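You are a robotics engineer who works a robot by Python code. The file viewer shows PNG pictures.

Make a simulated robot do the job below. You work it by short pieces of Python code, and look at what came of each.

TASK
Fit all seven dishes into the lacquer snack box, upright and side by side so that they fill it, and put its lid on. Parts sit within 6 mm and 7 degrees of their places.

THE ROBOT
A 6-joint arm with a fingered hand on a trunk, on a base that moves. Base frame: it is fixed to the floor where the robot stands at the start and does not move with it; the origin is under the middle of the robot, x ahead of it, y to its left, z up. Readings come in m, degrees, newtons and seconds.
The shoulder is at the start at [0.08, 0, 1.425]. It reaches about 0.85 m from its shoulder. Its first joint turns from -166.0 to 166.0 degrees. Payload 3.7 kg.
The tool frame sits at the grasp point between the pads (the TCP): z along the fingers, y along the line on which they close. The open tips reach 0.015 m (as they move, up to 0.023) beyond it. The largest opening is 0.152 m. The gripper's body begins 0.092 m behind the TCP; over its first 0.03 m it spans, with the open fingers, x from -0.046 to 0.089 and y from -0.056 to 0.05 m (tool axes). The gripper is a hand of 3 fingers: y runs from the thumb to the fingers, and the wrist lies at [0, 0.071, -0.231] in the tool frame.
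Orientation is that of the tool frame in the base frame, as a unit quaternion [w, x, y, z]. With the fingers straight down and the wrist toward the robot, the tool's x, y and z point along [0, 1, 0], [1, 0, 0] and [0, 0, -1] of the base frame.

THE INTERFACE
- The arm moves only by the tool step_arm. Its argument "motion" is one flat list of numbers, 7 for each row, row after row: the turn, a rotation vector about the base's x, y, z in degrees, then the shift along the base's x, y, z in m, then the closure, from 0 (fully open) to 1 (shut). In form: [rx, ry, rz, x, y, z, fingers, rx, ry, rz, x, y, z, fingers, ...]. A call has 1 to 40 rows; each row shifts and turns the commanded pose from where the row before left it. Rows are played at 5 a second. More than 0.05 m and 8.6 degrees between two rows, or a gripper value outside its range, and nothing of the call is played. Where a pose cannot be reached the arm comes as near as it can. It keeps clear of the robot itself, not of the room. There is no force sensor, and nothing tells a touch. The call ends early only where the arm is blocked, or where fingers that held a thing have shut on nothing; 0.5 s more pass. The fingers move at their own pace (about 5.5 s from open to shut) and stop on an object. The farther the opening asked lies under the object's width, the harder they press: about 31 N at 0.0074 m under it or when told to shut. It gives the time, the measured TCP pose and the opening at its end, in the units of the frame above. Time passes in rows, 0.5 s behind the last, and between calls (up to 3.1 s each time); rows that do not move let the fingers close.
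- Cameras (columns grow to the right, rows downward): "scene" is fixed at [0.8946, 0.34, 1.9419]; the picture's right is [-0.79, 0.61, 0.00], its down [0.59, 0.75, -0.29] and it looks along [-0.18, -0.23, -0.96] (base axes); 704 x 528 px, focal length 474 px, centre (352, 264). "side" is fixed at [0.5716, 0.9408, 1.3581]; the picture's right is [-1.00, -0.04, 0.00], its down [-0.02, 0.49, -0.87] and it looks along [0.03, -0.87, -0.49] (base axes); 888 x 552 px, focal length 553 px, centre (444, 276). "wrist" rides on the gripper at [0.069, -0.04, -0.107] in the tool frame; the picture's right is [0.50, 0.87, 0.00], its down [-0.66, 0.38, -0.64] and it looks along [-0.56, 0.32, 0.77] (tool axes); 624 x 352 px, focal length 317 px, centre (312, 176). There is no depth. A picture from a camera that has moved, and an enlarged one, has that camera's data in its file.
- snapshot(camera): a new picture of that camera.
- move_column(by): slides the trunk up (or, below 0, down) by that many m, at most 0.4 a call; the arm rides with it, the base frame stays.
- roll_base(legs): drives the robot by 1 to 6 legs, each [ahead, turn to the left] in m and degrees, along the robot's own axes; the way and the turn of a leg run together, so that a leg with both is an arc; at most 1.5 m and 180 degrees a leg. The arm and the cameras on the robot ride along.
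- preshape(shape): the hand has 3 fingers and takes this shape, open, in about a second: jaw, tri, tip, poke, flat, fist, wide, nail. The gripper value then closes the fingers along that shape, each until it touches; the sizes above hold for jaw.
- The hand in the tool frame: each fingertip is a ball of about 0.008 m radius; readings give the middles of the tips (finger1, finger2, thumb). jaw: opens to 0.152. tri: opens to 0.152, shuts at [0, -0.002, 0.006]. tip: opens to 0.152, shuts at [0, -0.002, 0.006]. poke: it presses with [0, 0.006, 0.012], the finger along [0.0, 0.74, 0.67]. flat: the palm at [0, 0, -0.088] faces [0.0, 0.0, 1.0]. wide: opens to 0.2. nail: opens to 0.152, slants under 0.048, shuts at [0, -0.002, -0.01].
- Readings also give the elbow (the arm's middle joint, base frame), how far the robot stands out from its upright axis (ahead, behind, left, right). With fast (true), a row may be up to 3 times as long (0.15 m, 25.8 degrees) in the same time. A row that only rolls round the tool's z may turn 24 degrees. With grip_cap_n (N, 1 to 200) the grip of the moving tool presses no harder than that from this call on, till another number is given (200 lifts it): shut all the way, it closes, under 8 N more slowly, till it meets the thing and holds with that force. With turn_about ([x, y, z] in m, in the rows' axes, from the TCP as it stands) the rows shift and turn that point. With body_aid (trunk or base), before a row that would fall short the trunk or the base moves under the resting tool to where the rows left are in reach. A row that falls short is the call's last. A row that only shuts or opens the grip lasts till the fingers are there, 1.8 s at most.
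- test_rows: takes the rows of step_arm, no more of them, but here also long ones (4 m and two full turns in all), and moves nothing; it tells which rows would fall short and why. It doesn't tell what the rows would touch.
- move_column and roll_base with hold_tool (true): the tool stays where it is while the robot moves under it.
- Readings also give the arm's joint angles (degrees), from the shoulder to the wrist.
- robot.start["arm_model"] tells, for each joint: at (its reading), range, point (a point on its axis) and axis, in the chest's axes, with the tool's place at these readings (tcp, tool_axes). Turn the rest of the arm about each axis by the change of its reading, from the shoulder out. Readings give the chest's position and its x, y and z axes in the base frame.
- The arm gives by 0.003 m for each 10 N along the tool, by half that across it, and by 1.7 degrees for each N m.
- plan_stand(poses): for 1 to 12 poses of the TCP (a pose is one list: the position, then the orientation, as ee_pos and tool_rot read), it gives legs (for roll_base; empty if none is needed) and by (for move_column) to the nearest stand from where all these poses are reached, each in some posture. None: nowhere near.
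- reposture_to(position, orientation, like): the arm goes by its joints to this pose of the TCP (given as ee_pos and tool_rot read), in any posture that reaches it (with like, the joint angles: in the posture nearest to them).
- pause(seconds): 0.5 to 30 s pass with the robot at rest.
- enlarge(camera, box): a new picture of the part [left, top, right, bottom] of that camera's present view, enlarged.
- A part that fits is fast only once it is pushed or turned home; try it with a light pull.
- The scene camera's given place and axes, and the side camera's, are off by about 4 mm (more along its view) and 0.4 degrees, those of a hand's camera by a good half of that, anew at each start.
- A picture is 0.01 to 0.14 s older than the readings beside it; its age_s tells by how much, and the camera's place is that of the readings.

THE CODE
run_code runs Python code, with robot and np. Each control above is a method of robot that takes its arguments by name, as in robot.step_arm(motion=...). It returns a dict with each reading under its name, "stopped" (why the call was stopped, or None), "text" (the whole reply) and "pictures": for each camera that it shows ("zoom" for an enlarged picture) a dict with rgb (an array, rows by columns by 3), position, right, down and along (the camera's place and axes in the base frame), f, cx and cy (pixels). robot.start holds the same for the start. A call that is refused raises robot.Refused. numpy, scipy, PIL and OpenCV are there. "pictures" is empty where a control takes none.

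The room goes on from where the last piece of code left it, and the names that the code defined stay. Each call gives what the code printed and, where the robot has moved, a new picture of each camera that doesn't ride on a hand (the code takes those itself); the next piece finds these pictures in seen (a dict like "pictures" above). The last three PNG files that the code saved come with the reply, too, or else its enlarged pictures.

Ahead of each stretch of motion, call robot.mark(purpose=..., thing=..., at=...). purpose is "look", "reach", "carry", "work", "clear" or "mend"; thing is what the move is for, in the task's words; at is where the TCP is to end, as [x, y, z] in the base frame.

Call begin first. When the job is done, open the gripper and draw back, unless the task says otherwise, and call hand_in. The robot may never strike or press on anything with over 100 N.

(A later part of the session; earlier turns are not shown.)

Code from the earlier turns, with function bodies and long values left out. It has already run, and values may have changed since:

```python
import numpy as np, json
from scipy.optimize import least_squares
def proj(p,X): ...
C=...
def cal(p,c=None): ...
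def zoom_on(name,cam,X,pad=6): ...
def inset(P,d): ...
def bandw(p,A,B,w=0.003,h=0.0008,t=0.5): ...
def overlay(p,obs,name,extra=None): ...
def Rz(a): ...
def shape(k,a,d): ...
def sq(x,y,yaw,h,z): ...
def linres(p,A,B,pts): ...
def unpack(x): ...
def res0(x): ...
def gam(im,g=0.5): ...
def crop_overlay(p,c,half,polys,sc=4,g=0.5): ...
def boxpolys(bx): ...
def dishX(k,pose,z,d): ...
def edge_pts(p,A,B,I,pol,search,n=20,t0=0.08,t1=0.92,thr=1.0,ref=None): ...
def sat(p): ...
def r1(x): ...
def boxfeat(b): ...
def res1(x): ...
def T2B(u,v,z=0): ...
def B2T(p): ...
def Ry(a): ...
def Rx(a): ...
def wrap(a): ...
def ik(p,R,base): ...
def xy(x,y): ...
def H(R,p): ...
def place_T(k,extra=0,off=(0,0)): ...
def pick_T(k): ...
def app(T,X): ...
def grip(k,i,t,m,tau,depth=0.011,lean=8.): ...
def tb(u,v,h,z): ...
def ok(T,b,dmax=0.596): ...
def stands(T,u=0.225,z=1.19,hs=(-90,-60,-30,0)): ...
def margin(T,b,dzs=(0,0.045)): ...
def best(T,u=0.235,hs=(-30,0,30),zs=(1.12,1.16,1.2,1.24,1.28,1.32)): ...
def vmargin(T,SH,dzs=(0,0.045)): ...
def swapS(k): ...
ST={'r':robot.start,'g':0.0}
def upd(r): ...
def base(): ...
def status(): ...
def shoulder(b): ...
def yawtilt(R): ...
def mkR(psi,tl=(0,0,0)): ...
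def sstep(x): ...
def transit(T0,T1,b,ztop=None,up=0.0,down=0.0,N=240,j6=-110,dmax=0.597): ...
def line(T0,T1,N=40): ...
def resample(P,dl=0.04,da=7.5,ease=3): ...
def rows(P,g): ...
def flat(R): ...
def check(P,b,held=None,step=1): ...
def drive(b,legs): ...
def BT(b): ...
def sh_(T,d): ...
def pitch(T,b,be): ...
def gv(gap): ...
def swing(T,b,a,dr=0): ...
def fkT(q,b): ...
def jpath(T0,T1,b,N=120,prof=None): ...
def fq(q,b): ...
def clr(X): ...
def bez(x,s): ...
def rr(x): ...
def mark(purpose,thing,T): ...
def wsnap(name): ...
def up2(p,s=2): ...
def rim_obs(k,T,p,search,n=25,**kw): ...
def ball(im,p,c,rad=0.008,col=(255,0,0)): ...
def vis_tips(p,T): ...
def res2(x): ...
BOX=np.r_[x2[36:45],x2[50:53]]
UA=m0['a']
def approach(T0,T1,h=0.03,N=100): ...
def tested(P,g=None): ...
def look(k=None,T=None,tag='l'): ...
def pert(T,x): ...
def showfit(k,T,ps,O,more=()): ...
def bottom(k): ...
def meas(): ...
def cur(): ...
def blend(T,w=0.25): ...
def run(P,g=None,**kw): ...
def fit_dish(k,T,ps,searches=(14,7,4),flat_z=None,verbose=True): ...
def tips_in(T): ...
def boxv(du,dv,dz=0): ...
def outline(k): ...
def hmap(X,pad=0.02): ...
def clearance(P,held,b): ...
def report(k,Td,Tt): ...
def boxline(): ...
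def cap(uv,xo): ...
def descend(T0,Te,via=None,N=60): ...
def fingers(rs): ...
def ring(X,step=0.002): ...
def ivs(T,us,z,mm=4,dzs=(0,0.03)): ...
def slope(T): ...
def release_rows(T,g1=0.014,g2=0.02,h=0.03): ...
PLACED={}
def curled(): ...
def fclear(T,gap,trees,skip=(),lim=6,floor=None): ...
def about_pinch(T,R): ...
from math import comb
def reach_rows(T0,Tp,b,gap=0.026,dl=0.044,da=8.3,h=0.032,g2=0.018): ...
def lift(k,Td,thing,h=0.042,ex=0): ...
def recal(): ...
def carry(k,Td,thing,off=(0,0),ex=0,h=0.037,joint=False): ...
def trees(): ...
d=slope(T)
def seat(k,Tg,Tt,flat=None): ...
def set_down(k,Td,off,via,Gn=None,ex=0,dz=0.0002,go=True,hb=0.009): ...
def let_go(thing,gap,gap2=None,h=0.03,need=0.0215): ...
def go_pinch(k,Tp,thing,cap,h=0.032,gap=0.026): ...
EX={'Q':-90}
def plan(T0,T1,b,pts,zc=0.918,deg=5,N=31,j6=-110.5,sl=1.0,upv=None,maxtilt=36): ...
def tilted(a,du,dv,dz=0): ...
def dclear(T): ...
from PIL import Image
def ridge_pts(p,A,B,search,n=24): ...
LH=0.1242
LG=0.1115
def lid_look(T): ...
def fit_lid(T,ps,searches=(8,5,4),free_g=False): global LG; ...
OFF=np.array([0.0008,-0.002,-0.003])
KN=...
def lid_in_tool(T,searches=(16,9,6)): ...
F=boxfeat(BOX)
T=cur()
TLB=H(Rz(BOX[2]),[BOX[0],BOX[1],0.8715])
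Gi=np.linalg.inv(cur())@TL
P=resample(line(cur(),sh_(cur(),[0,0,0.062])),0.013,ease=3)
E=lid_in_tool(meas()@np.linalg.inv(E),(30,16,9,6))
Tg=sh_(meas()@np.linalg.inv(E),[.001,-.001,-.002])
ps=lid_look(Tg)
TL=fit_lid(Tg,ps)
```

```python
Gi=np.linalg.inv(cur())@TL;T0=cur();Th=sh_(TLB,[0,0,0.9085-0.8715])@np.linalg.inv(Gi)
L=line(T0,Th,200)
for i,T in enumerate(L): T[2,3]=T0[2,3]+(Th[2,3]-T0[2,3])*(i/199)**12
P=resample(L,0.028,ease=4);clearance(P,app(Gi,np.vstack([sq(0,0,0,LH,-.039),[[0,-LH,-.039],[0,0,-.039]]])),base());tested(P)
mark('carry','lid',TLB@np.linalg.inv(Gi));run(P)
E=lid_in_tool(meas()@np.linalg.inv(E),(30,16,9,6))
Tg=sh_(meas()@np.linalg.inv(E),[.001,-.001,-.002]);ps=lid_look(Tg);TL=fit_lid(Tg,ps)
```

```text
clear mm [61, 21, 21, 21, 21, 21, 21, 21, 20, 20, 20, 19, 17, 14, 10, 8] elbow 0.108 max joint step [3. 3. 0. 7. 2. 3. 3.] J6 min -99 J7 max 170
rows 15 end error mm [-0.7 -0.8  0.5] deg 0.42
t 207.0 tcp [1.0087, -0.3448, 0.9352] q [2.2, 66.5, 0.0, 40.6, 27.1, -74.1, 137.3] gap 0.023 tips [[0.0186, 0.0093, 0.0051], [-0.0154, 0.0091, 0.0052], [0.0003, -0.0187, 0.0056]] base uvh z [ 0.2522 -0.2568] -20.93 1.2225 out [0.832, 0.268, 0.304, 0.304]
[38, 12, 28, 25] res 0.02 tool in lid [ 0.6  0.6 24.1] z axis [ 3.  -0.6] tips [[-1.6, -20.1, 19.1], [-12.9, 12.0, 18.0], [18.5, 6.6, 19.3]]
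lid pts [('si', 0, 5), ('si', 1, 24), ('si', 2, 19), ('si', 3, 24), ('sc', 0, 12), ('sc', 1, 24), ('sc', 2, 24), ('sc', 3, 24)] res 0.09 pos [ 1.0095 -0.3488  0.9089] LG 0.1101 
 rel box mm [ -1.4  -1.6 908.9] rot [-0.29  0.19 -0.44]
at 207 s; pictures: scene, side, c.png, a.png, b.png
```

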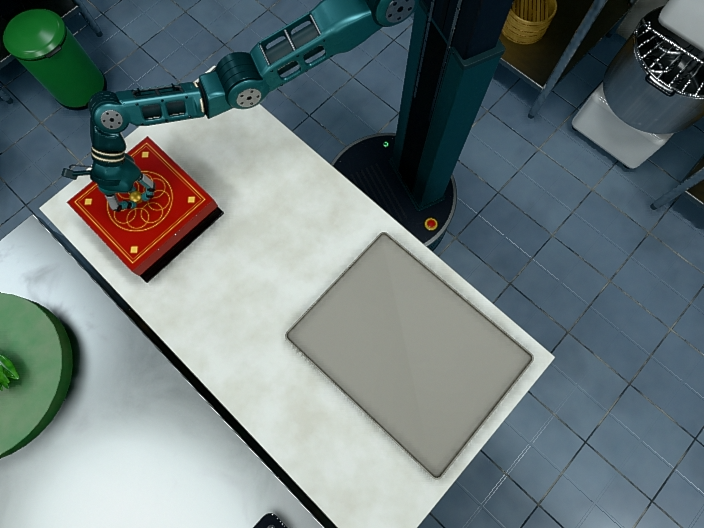

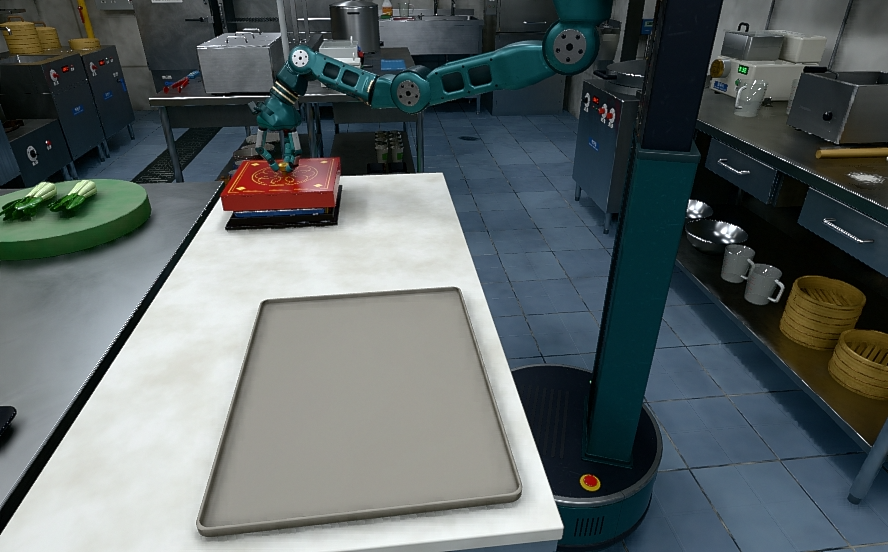

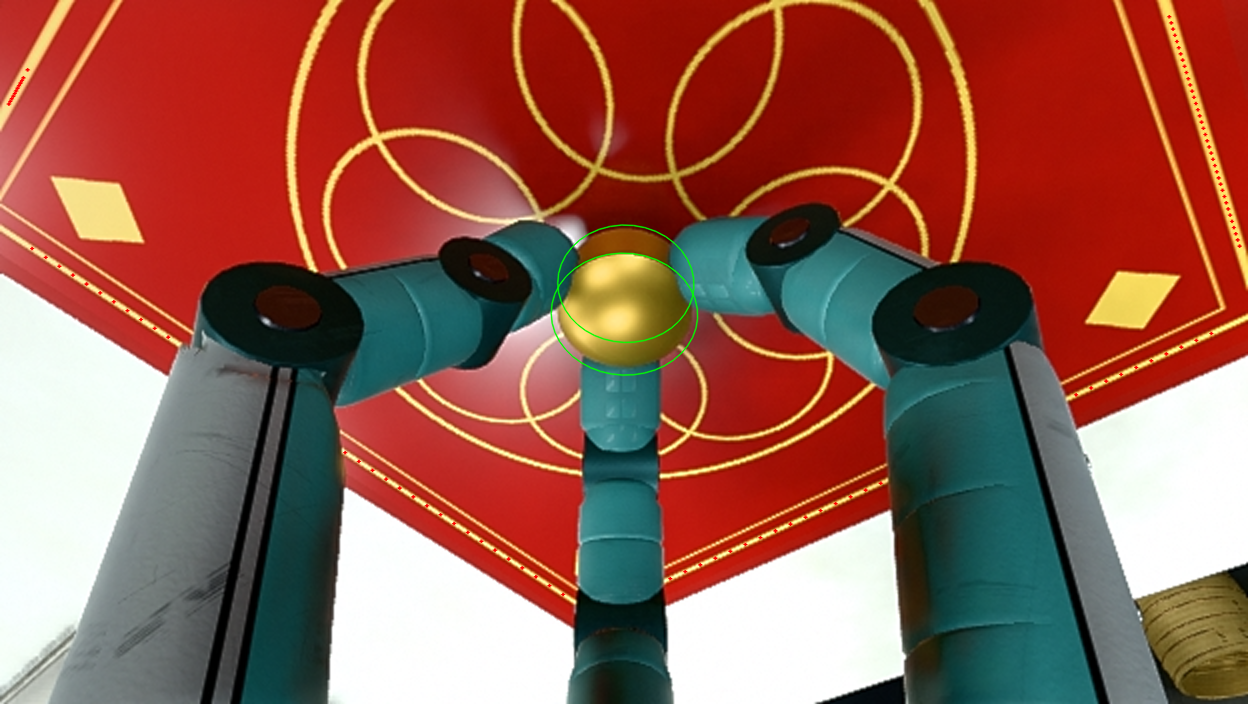

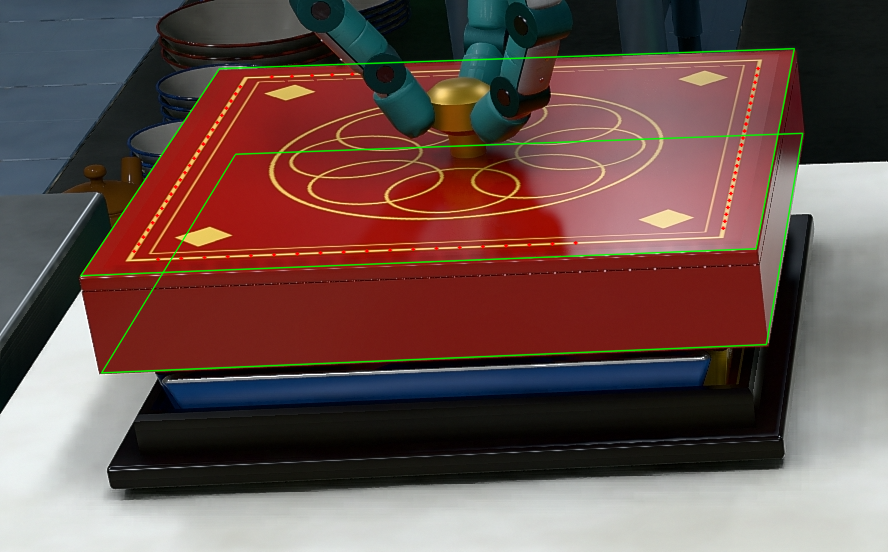

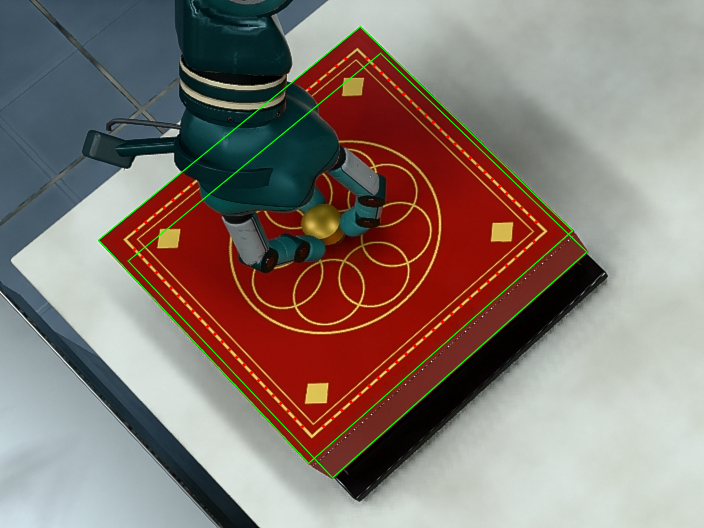

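```python
Gi=np.linalg.inv(cur())@TL;Te=sh_(TLB,[0,0,0.8915-0.8715])@np.linalg.inv(Gi)
P=resample(descend(cur(),Te),0.006,2,ease=2);tested(P);run(P)
Tg=cur()@Gi;ps=lid_look(Tg);TL=fit_lid(Tg,ps)
```

```text
rows 5 end error mm [-0.3 -1.2  1.9] deg 0.31
t 208.5 tcp [1.0099, -0.3437, 0.9194] q [2.0, 66.1, 0.0, 38.0, 27.7, -71.6, 135.5] gap 0.023 tips [[0.0186, 0.0093, 0.0051], [-0.0154, 0.0091, 0.0052], [0.0003, -0.0187, 0.0056]] base uvh z [ 0.2521 -0.257 ] -20.93 1.2225 out [0.833, 0.268, 0.304, 0.304]
lid pts [('si', 0, 6), ('si', 1, 24), ('si', 2, 18), ('si', 3, 24), ('sc', 0, 12), ('sc', 1, 24), ('sc', 2, 24), ('sc', 3, 24)] res 0.09 pos [ 1.0104 -0.3467  0.892 ] LG 0.1101 
 rel box mm [ -0.1   0.3 892. ] rot [-0.39  0.14  0.02]
at 209 s; pictures: scene, side, a.png, b.png
```

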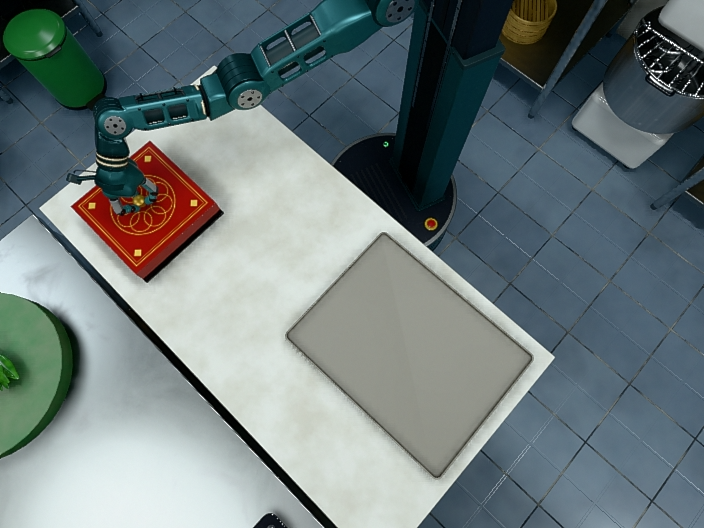

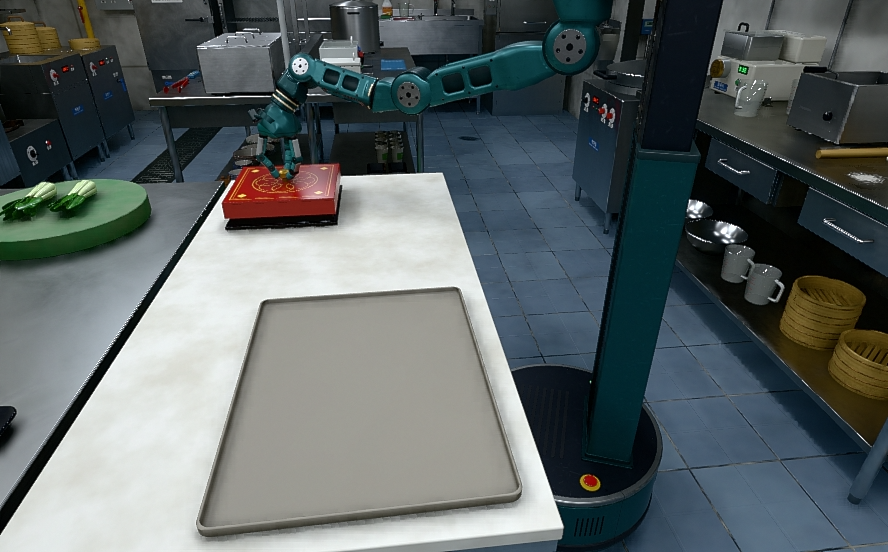

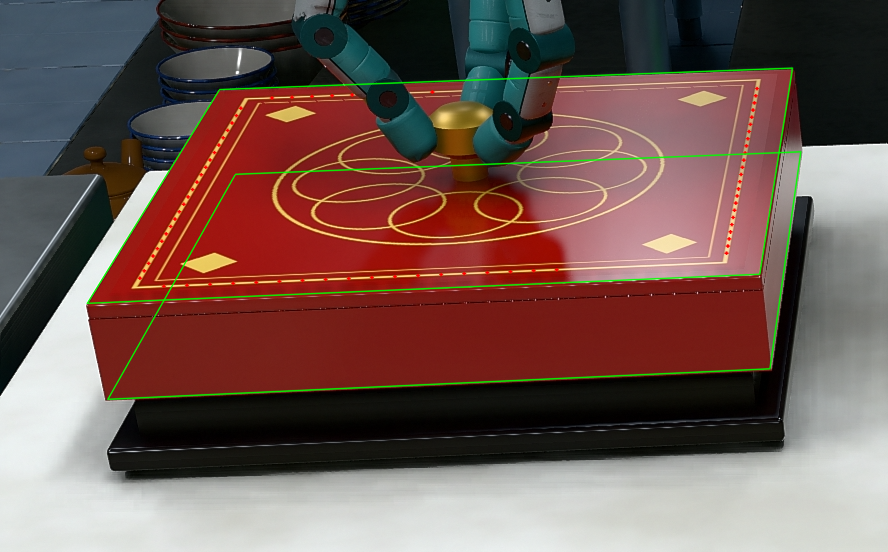

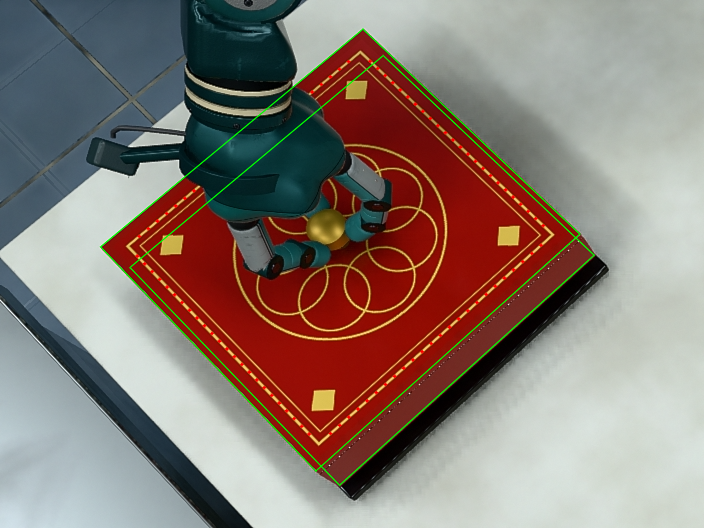

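```python
Gi=np.linalg.inv(cur())@TL;Te=sh_(TLB,[0,0,-0.001])@np.linalg.inv(Gi)
P=resample(descend(cur(),Te),0.005,2,ease=2);tested(P);run(P)
E=lid_in_tool(meas()@np.linalg.inv(E),(16,9,6))
Tg=cur()@Gi;ps=lid_look(Tg);TL=fit_lid(Tg,ps)
p=up2(ps[0]);Image.fromarray(gam(p['rgb'],.6)).save('a.png')
```

```text
rows 7 end error mm [-0.   0.8  2.4] deg 0.09
t 210.4 tcp [1.0102, -0.3425, 0.8989] q [2.2, 65.6, 0.0, 34.3, 29.0, -67.9, 133.3] gap 0.023 tips [[0.0186, 0.0093, 0.0051], [-0.0154, 0.0091, 0.0052], [0.0003, -0.0187, 0.0056]] base uvh z [ 0.2496 -0.2558] -20.93 1.2242 out [0.833, 0.268, 0.304, 0.304]
[38, 6, 28, 25] res 0.02 tool in lid [ 0.8  2.1 25.5] z axis [ 3.  -0.4] tips [[-1.3, -18.6, 20.4], [-12.7, 13.4, 19.5], [18.8, 8.2, 20.8]]
lid pts [('si', 0, 6), ('si', 1, 24), ('si', 2, 19), ('si', 3, 24), ('sc', 0, 12), ('sc', 1, 24), ('sc', 2, 24), ('sc', 3, 24)] res 0.08 pos [ 1.0109 -0.3471  0.8719] LG 0.1101 
 rel box mm [  0.3  -0.1 871.9] rot [-0.03  0.05 -0.04]
at 210 s; pictures: scene, side, c.png, b.png, a.png
```

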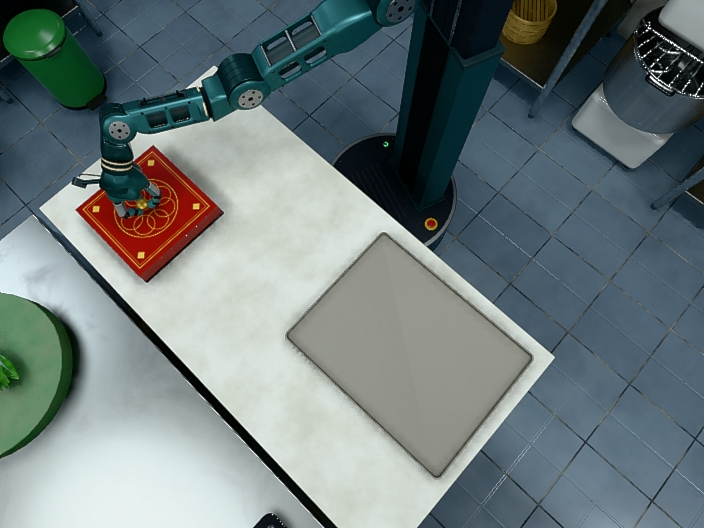

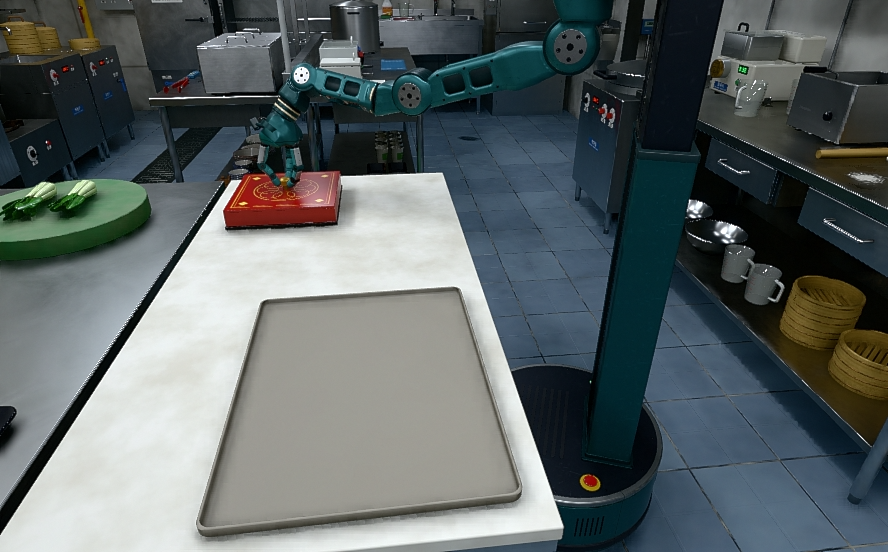

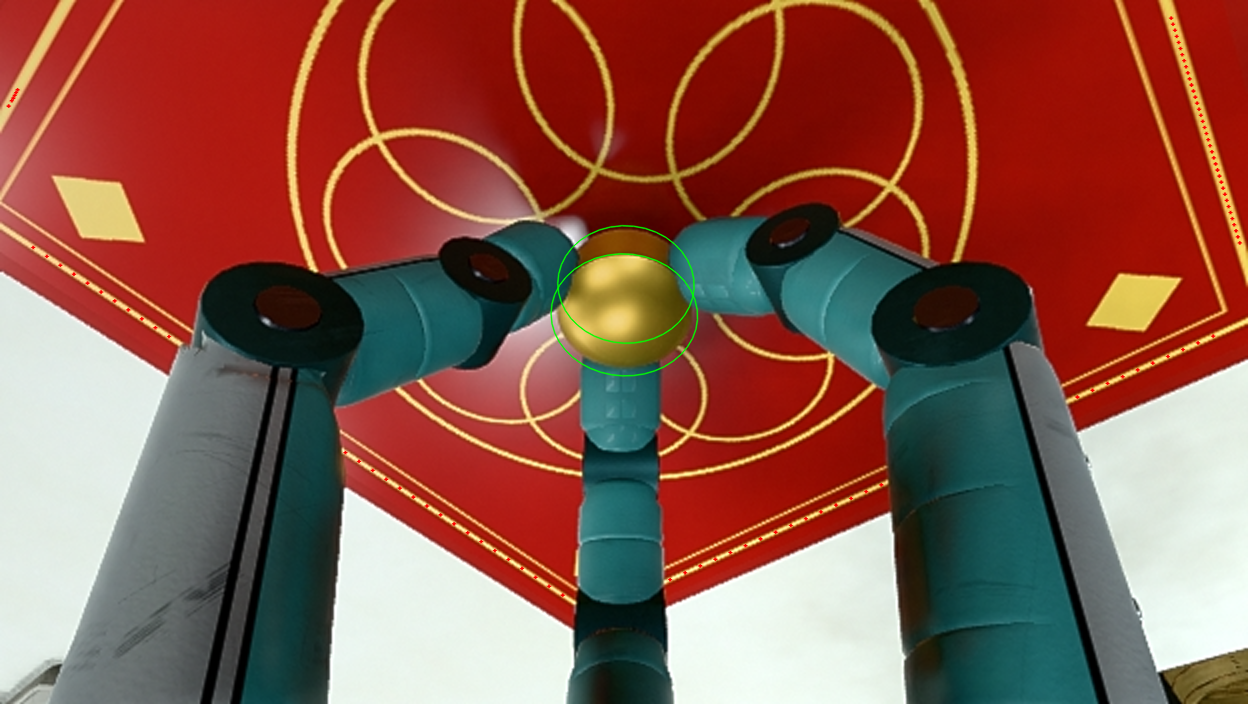

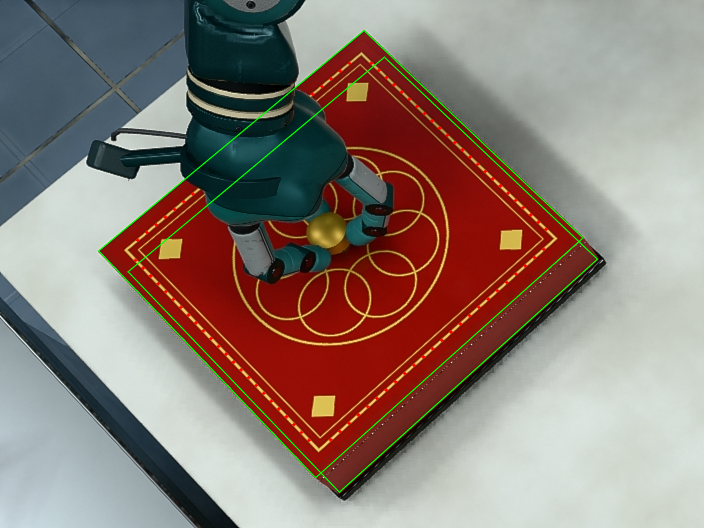

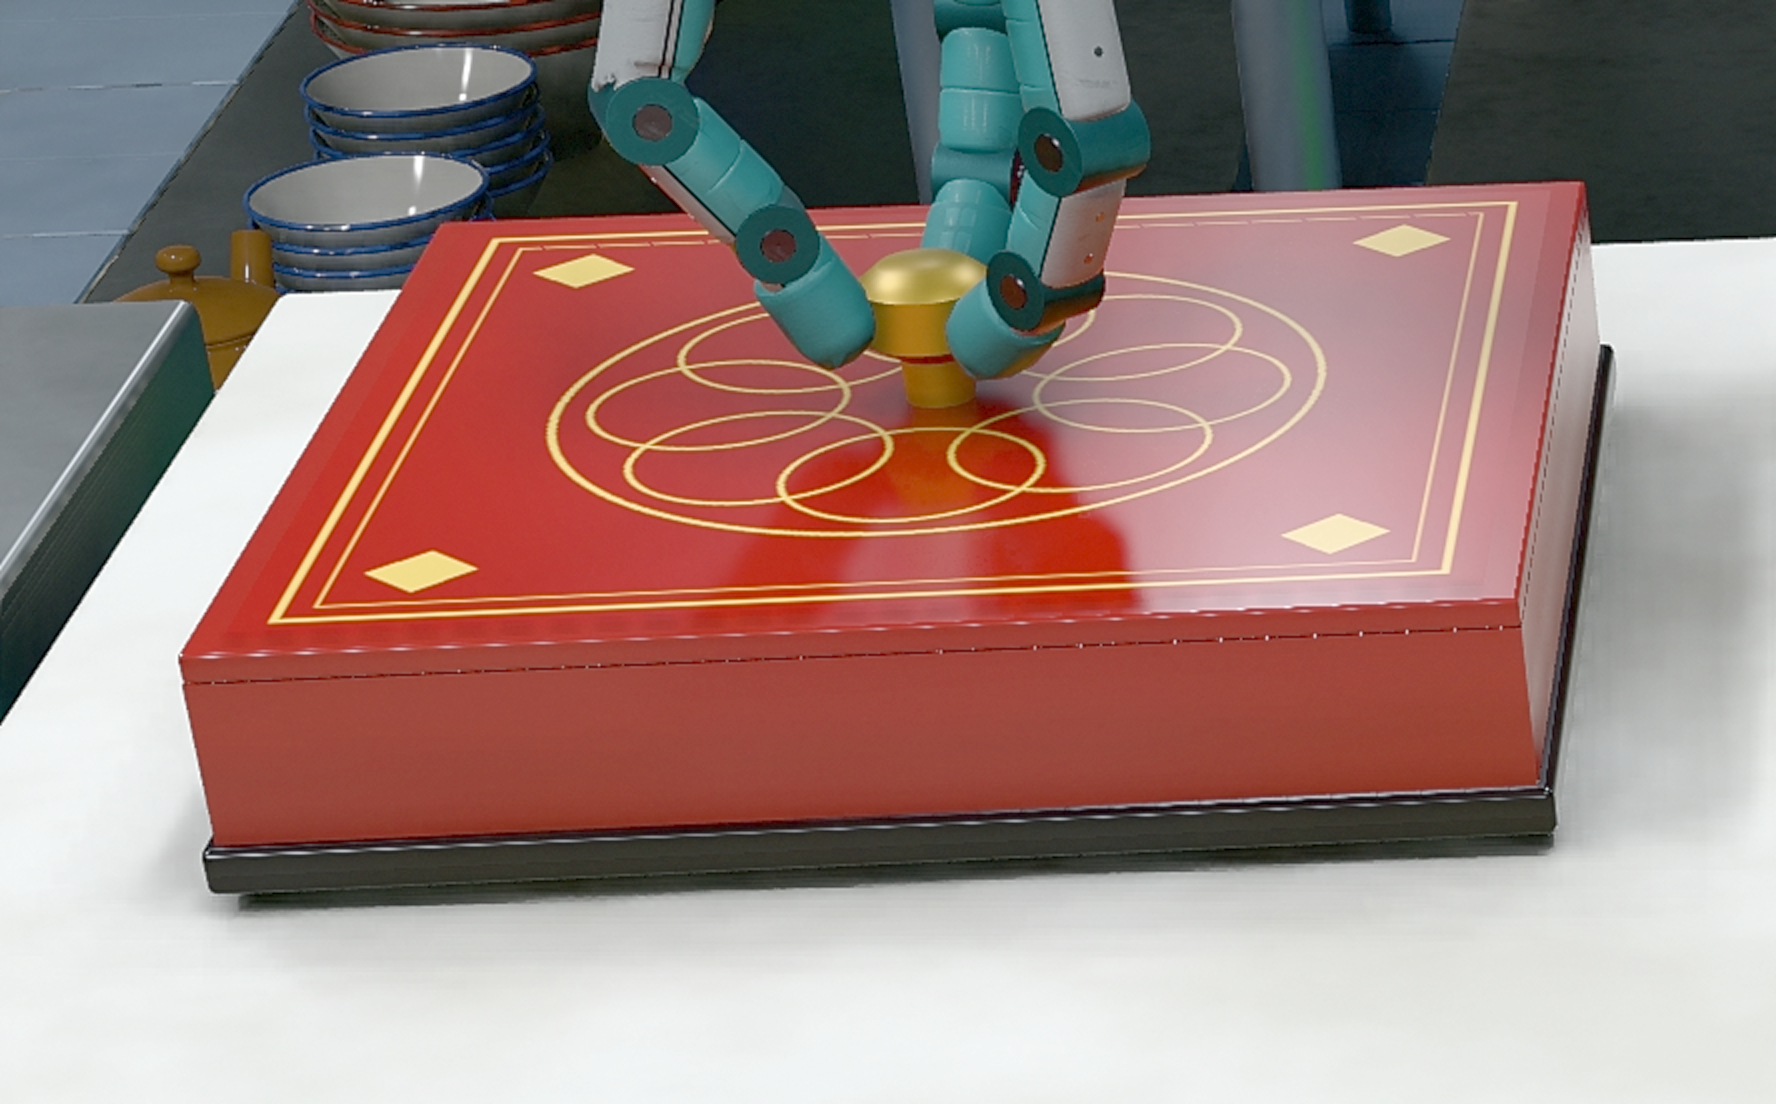

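```python
TS=cur();Te=sh_(TS,[0,0,-0.004]);mark('work','lid',Te);run([TS,sh_(TS,[0,0,-0.002]),Te])
ps=lid_look(TL);TL=fit_lid(TL,ps)
```

```text
rows 2 end error mm [-0.1  0.6  5.4] deg 0.35
t 211.3 tcp [1.0101, -0.3425, 0.8985] q [2.2, 65.3, 0.0, 34.7, 29.0, -67.7, 133.3] gap 0.0233 tips [[0.0186, 0.0093, 0.0051], [-0.0154, 0.0091, 0.0052], [0.0003, -0.0187, 0.0056]] base uvh z [ 0.2503 -0.2556] -20.94 1.2229 out [0.832, 0.268, 0.304, 0.304]
lid pts [('si', 0, 6), ('si', 1, 24), ('si', 2, 19), ('si', 3, 24), ('sc', 0, 12), ('sc', 1, 24), ('sc', 2, 24), ('sc', 3, 24)] res 0.07 pos [ 1.0109 -0.3471  0.8719] LG 0.1101 
 rel box mm [  0.3  -0.1 871.9] rot [-0.03  0.05 -0.04]
at 211 s; pictures: scene, side, a.png, b.png
```

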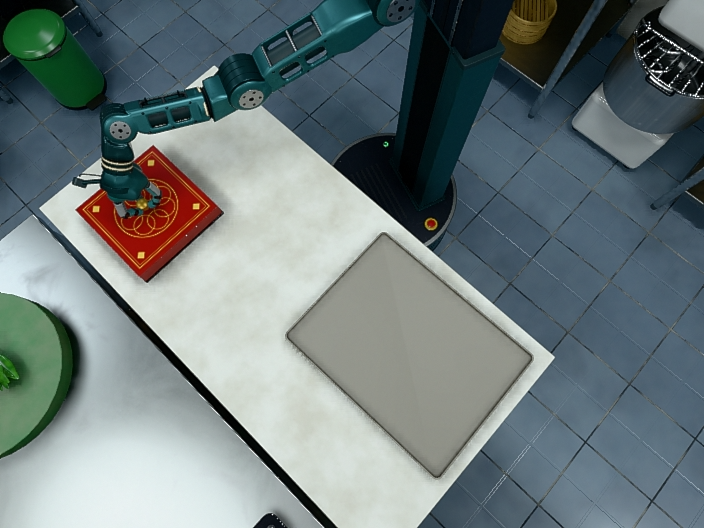

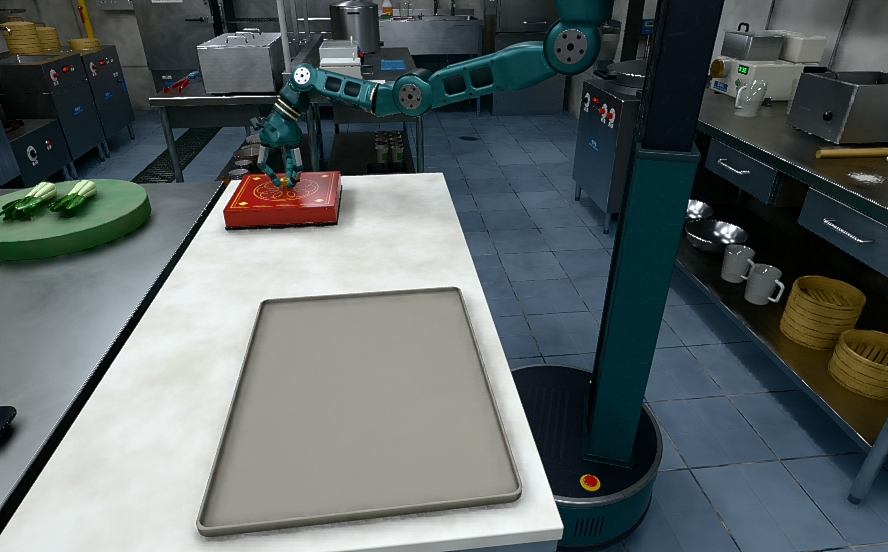

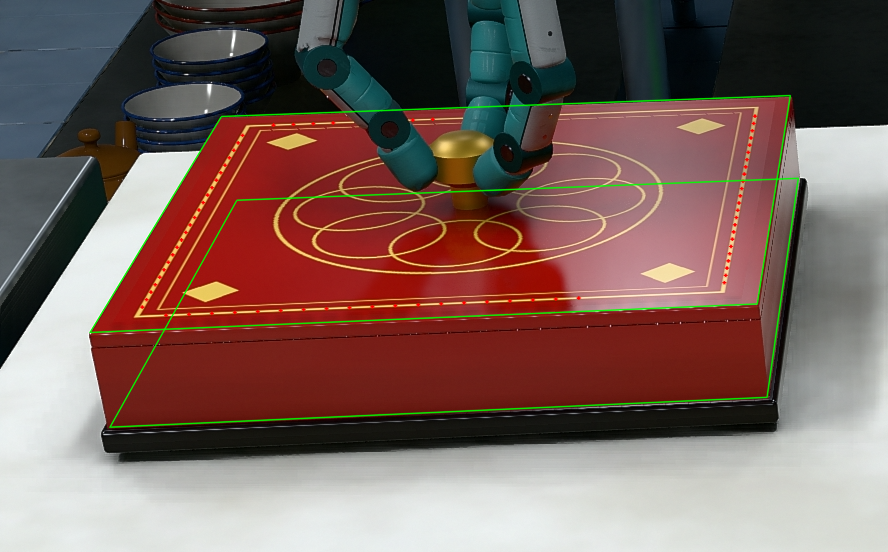

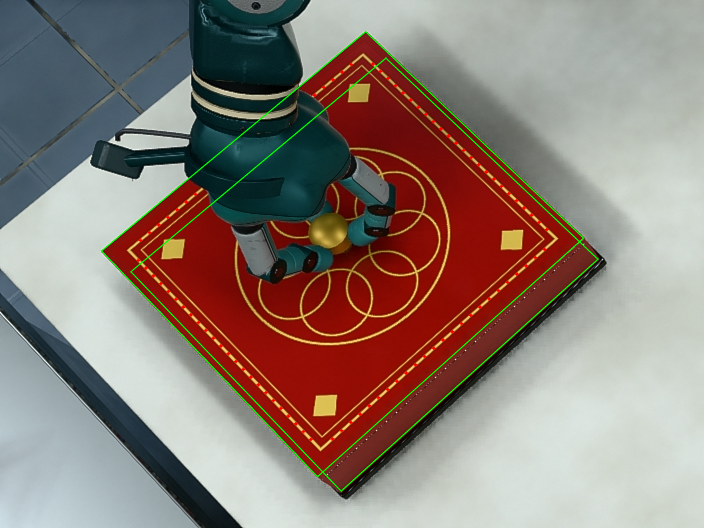

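```python
T=cur();Te=sh_(T,boxv(-0.14,0.05,0.12));mark('clear','lid',Te)
T1=sh_(T,[0,0,0.002]);run([T,T1,T1],[gv(.046)]*2)
assert ST['r']['finger_gap']>0.04
T=cur();d=Te[:3,3]-T[:3,3];C=np.array([[0,0,0],[0,0,.075],[d[0]*.2,d[1]*.2,d[2]*.9],d])
L=[sh_(T,sum(comb(3,i)*s**i*(1-s)**(3-i)*C[i] for i in range(4))) for s in np.linspace(0,1,120)]
P=resample(L,0.024,ease=3);tested(P,gv(.1));run(P,gv(.1))
ps=lid_look(TL);TL=fit_lid(TL,ps)
for p,nm in zip(ps,'ab'): Image.fromarray(gam(up2(p)['rgb'],.7)).save(nm+'.png')
```

```text
rows 2 end error mm [ 0.1 -1.2 -5.4] deg 0.15
t 212.2 tcp [1.0102, -0.3437, 0.8951] q [2.2, 65.4, 0.0, 34.1, 29.0, -67.6, 133.1] gap 0.0311 tips [[0.0225, 0.0121, 0.0055], [-0.0189, 0.0114, 0.0056], [-0.0002, -0.0235, 0.0059]] base uvh z [ 0.2504 -0.2562] -20.93 1.2233 out [0.833, 0.268, 0.304, 0.304]
Traceback (most recent call last):
  File "code99", line 3, in <module>
    assert ST['r']['finger_gap']>0.04
           ^^^^^^^^^^^^^^^^^^^^^^^^^^
AssertionError
at 212 s; pictures: scene, side
```

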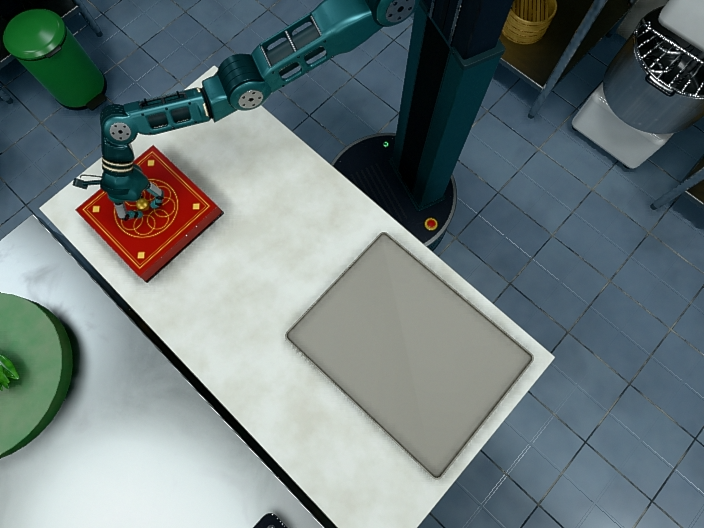

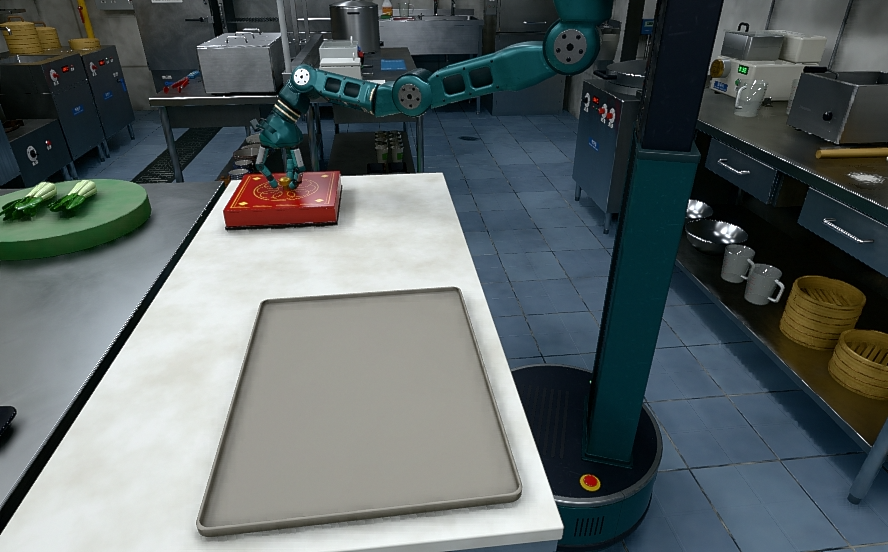

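```python
wsnap('kw');print(ST['r']['finger_gap'])
assert ST['r']['finger_gap']>0.038
mark('clear','lid',Te)
T=cur();d=Te[:3,3]-T[:3,3];C=np.array([[0,0,0],[0,0,.085],[d[0]*.15,d[1]*.15,d[2]*.9],d])
L=[sh_(T,sum(comb(3,i)*s**i*(1-s)**(3-i)*C[i] for i in range(4))) for s in np.linspace(0,1,120)]
P=resample(L,0.024,ease=3);tested(P,gv(.11));run(P,gv(.11))
ps=lid_look(TL);TL=fit_lid(TL,ps)
for p,nm in zip(ps,'ab'): Image.fromarray(gam(up2(p)['rgb'],.7)).save(nm+'.png')
```

```text
0.0311
Traceback (most recent call last):
  File "code100", line 2, in <module>
    assert ST['r']['finger_gap']>0.038
           ^^^^^^^^^^^^^^^^^^^^^^^^^^^
AssertionError
at 212 s; pictures: none, as the robot has not moved
```

```python
mark('clear','lid',Te)
T=cur();run([T,T],[gv(.05)])
assert ST['r']['finger_gap']>0.038
T=cur();d=Te[:3,3]-T[:3,3];C=np.array([[0,0,0],[0,0,.085],[d[0]*.15,d[1]*.15,d[2]*.9],d])
L=[sh_(T,sum(comb(3,i)*s**i*(1-s)**(3-i)*C[i] for i in range(4))) for s in np.linspace(0,1,120)]
P=resample(L,0.024,ease=3);tested(P,gv(.11));run(P,gv(.11))
ps=lid_look(TL);TL=fit_lid(TL,ps)
for p,nm in zip(ps,'ab'): Image.fromarray(gam(up2(p)['rgb'],.7)).save(nm+'.png')
```

```text
rows 1 end error mm [-0.6  1.1 -0.5] deg 0.00
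t 213.6 tcp [1.0096, -0.3426, 0.8946] q [2.2, 65.0, 0.0, 34.9, 29.0, -67.8, 133.3] gap 0.0498 tips [[0.0289, 0.0161, 0.0058], [-0.0289, 0.0157, 0.0059], [0.0002, -0.0333, 0.0057]] base uvh z [ 0.2503 -0.2562] -20.93 1.2234 out [0.832, 0.268, 0.304, 0.304]
rows 13 end error mm [-1.   0.1  0. ] deg 0.16
t 216.6 tcp [0.8632, -0.314, 1.0185] q [3.2, 50.1, 0.0, 101.5, 30.0, -113.8, 157.3] gap 0.1092 tips [[0.0538, 0.0318, 0.0063], [-0.0549, 0.0318, 0.0073], [0.0001, -0.064, 0.0063]] base uvh z [ 0.2501 -0.2561] -20.93 1.2234 out [0.684, 0.268, 0.304, 0.304]
lid pts [('si', 0, 16), ('si', 1, 24), ('si', 2, 19), ('si', 3, 24), ('sc', 0, 24), ('sc', 1, 24), ('sc', 2, 24), ('sc', 3, 19)] res 0.12 pos [ 1.011  -0.3472  0.8718] LG 0.1101 
 rel box mm [  0.3  -0.2 871.8] rot [-0.02  0.03 -0.03]
at 217 s; pictures: scene, side, a.png, b.png
```

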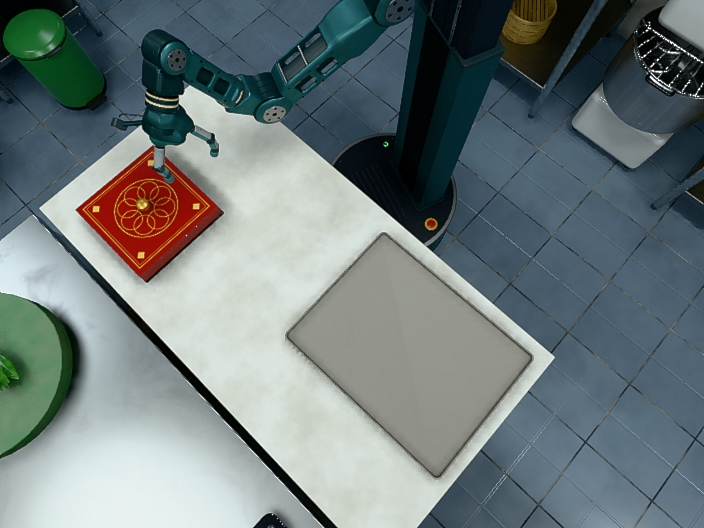

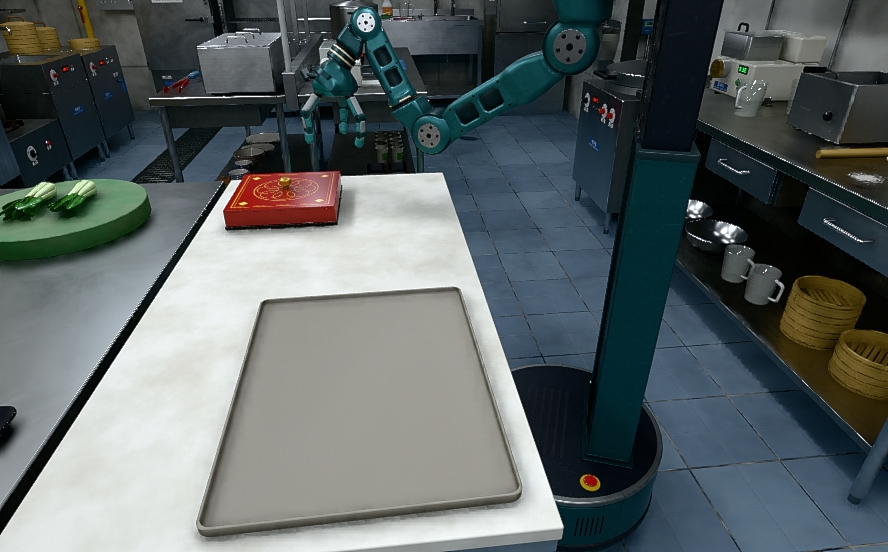

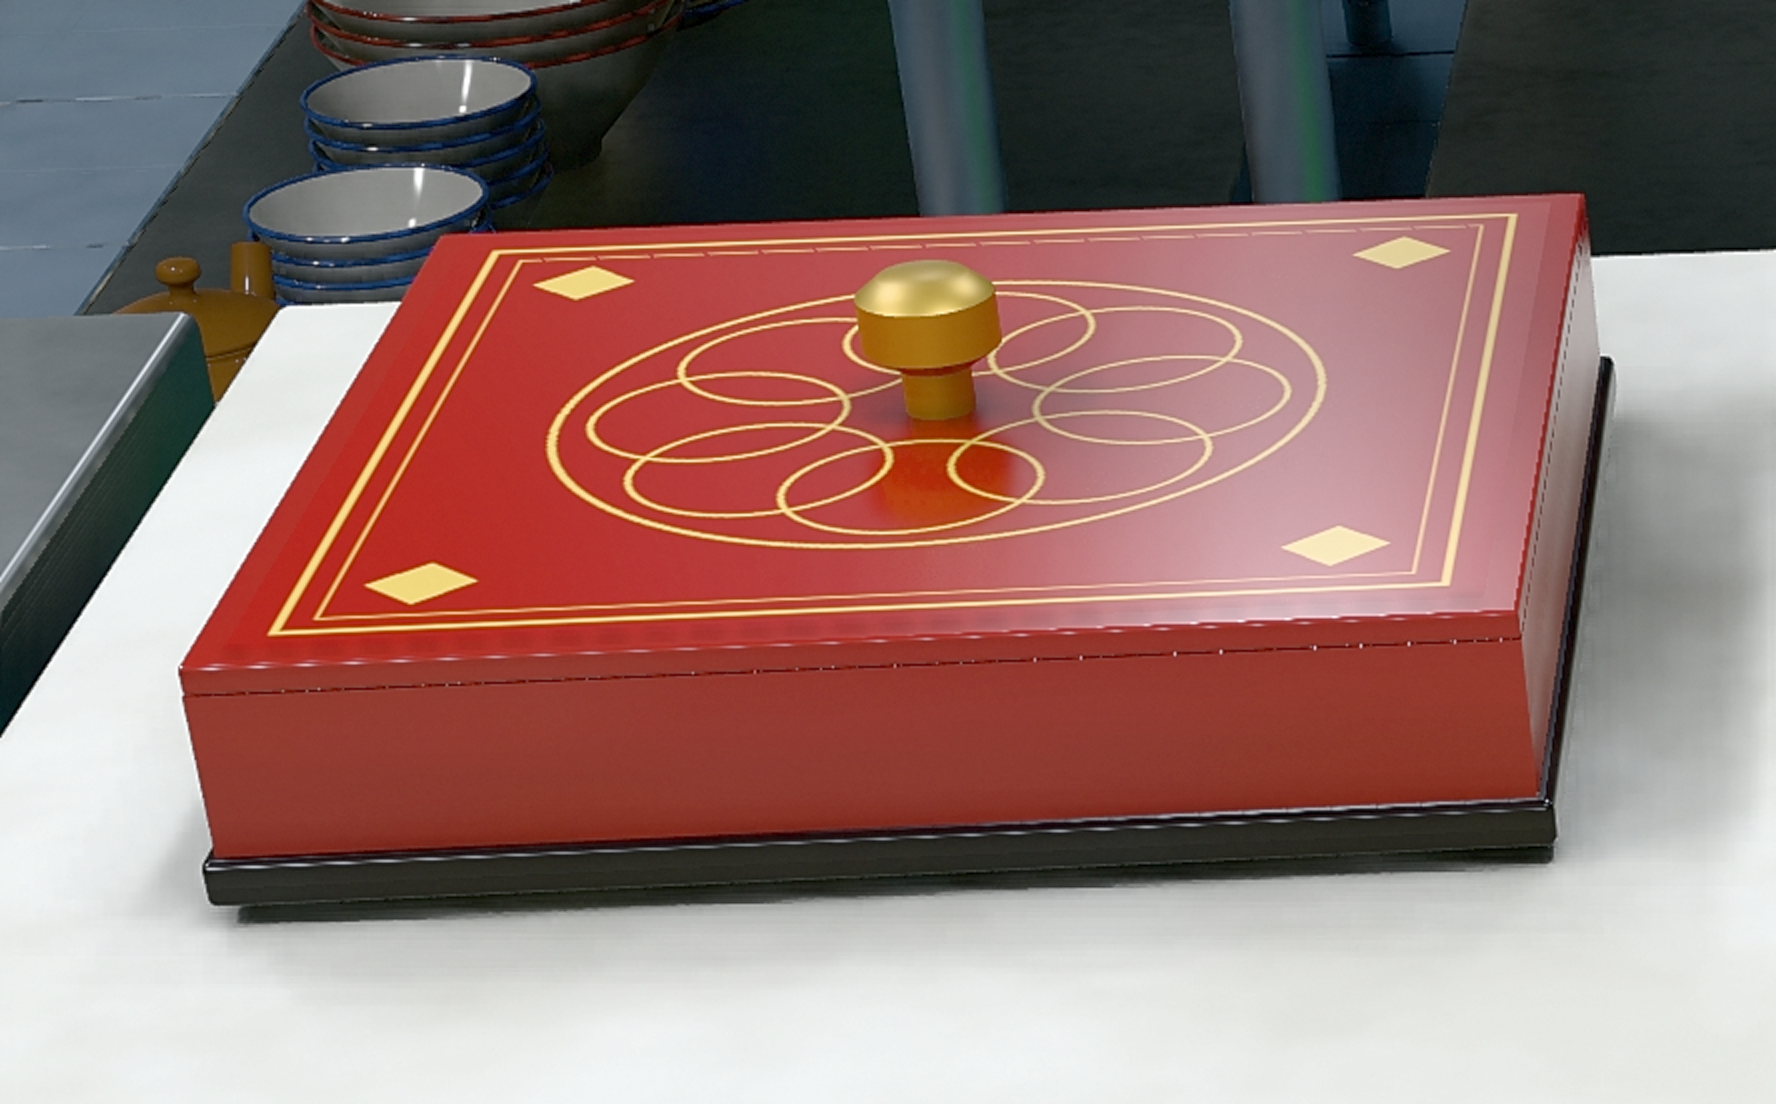

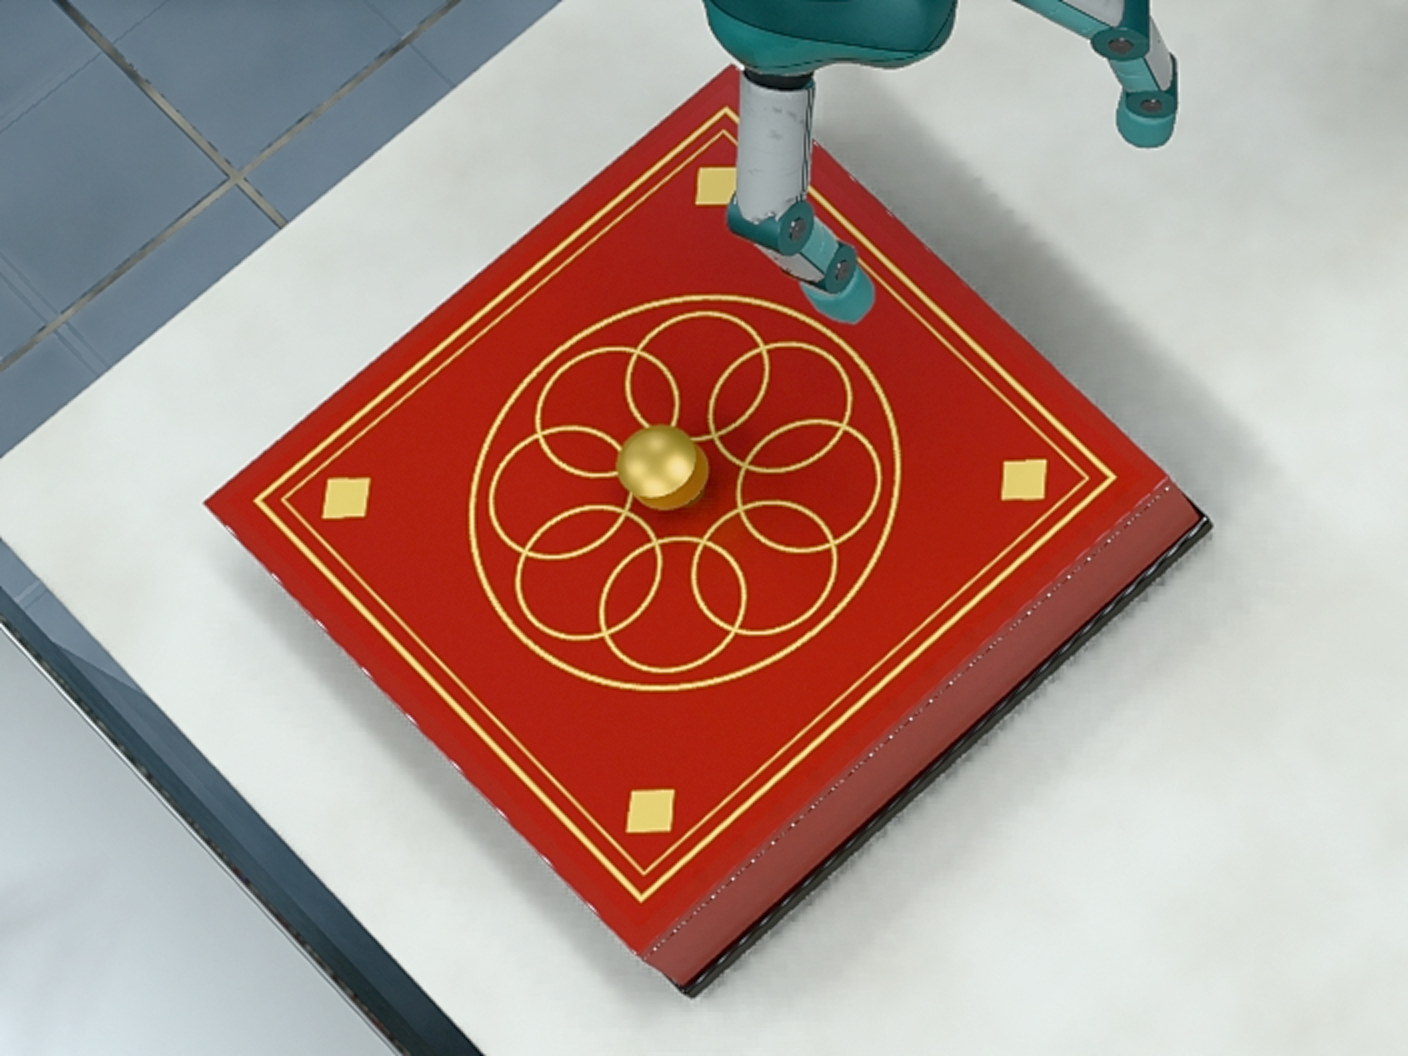

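Request:
hand_in()

```text
Handed in.
```

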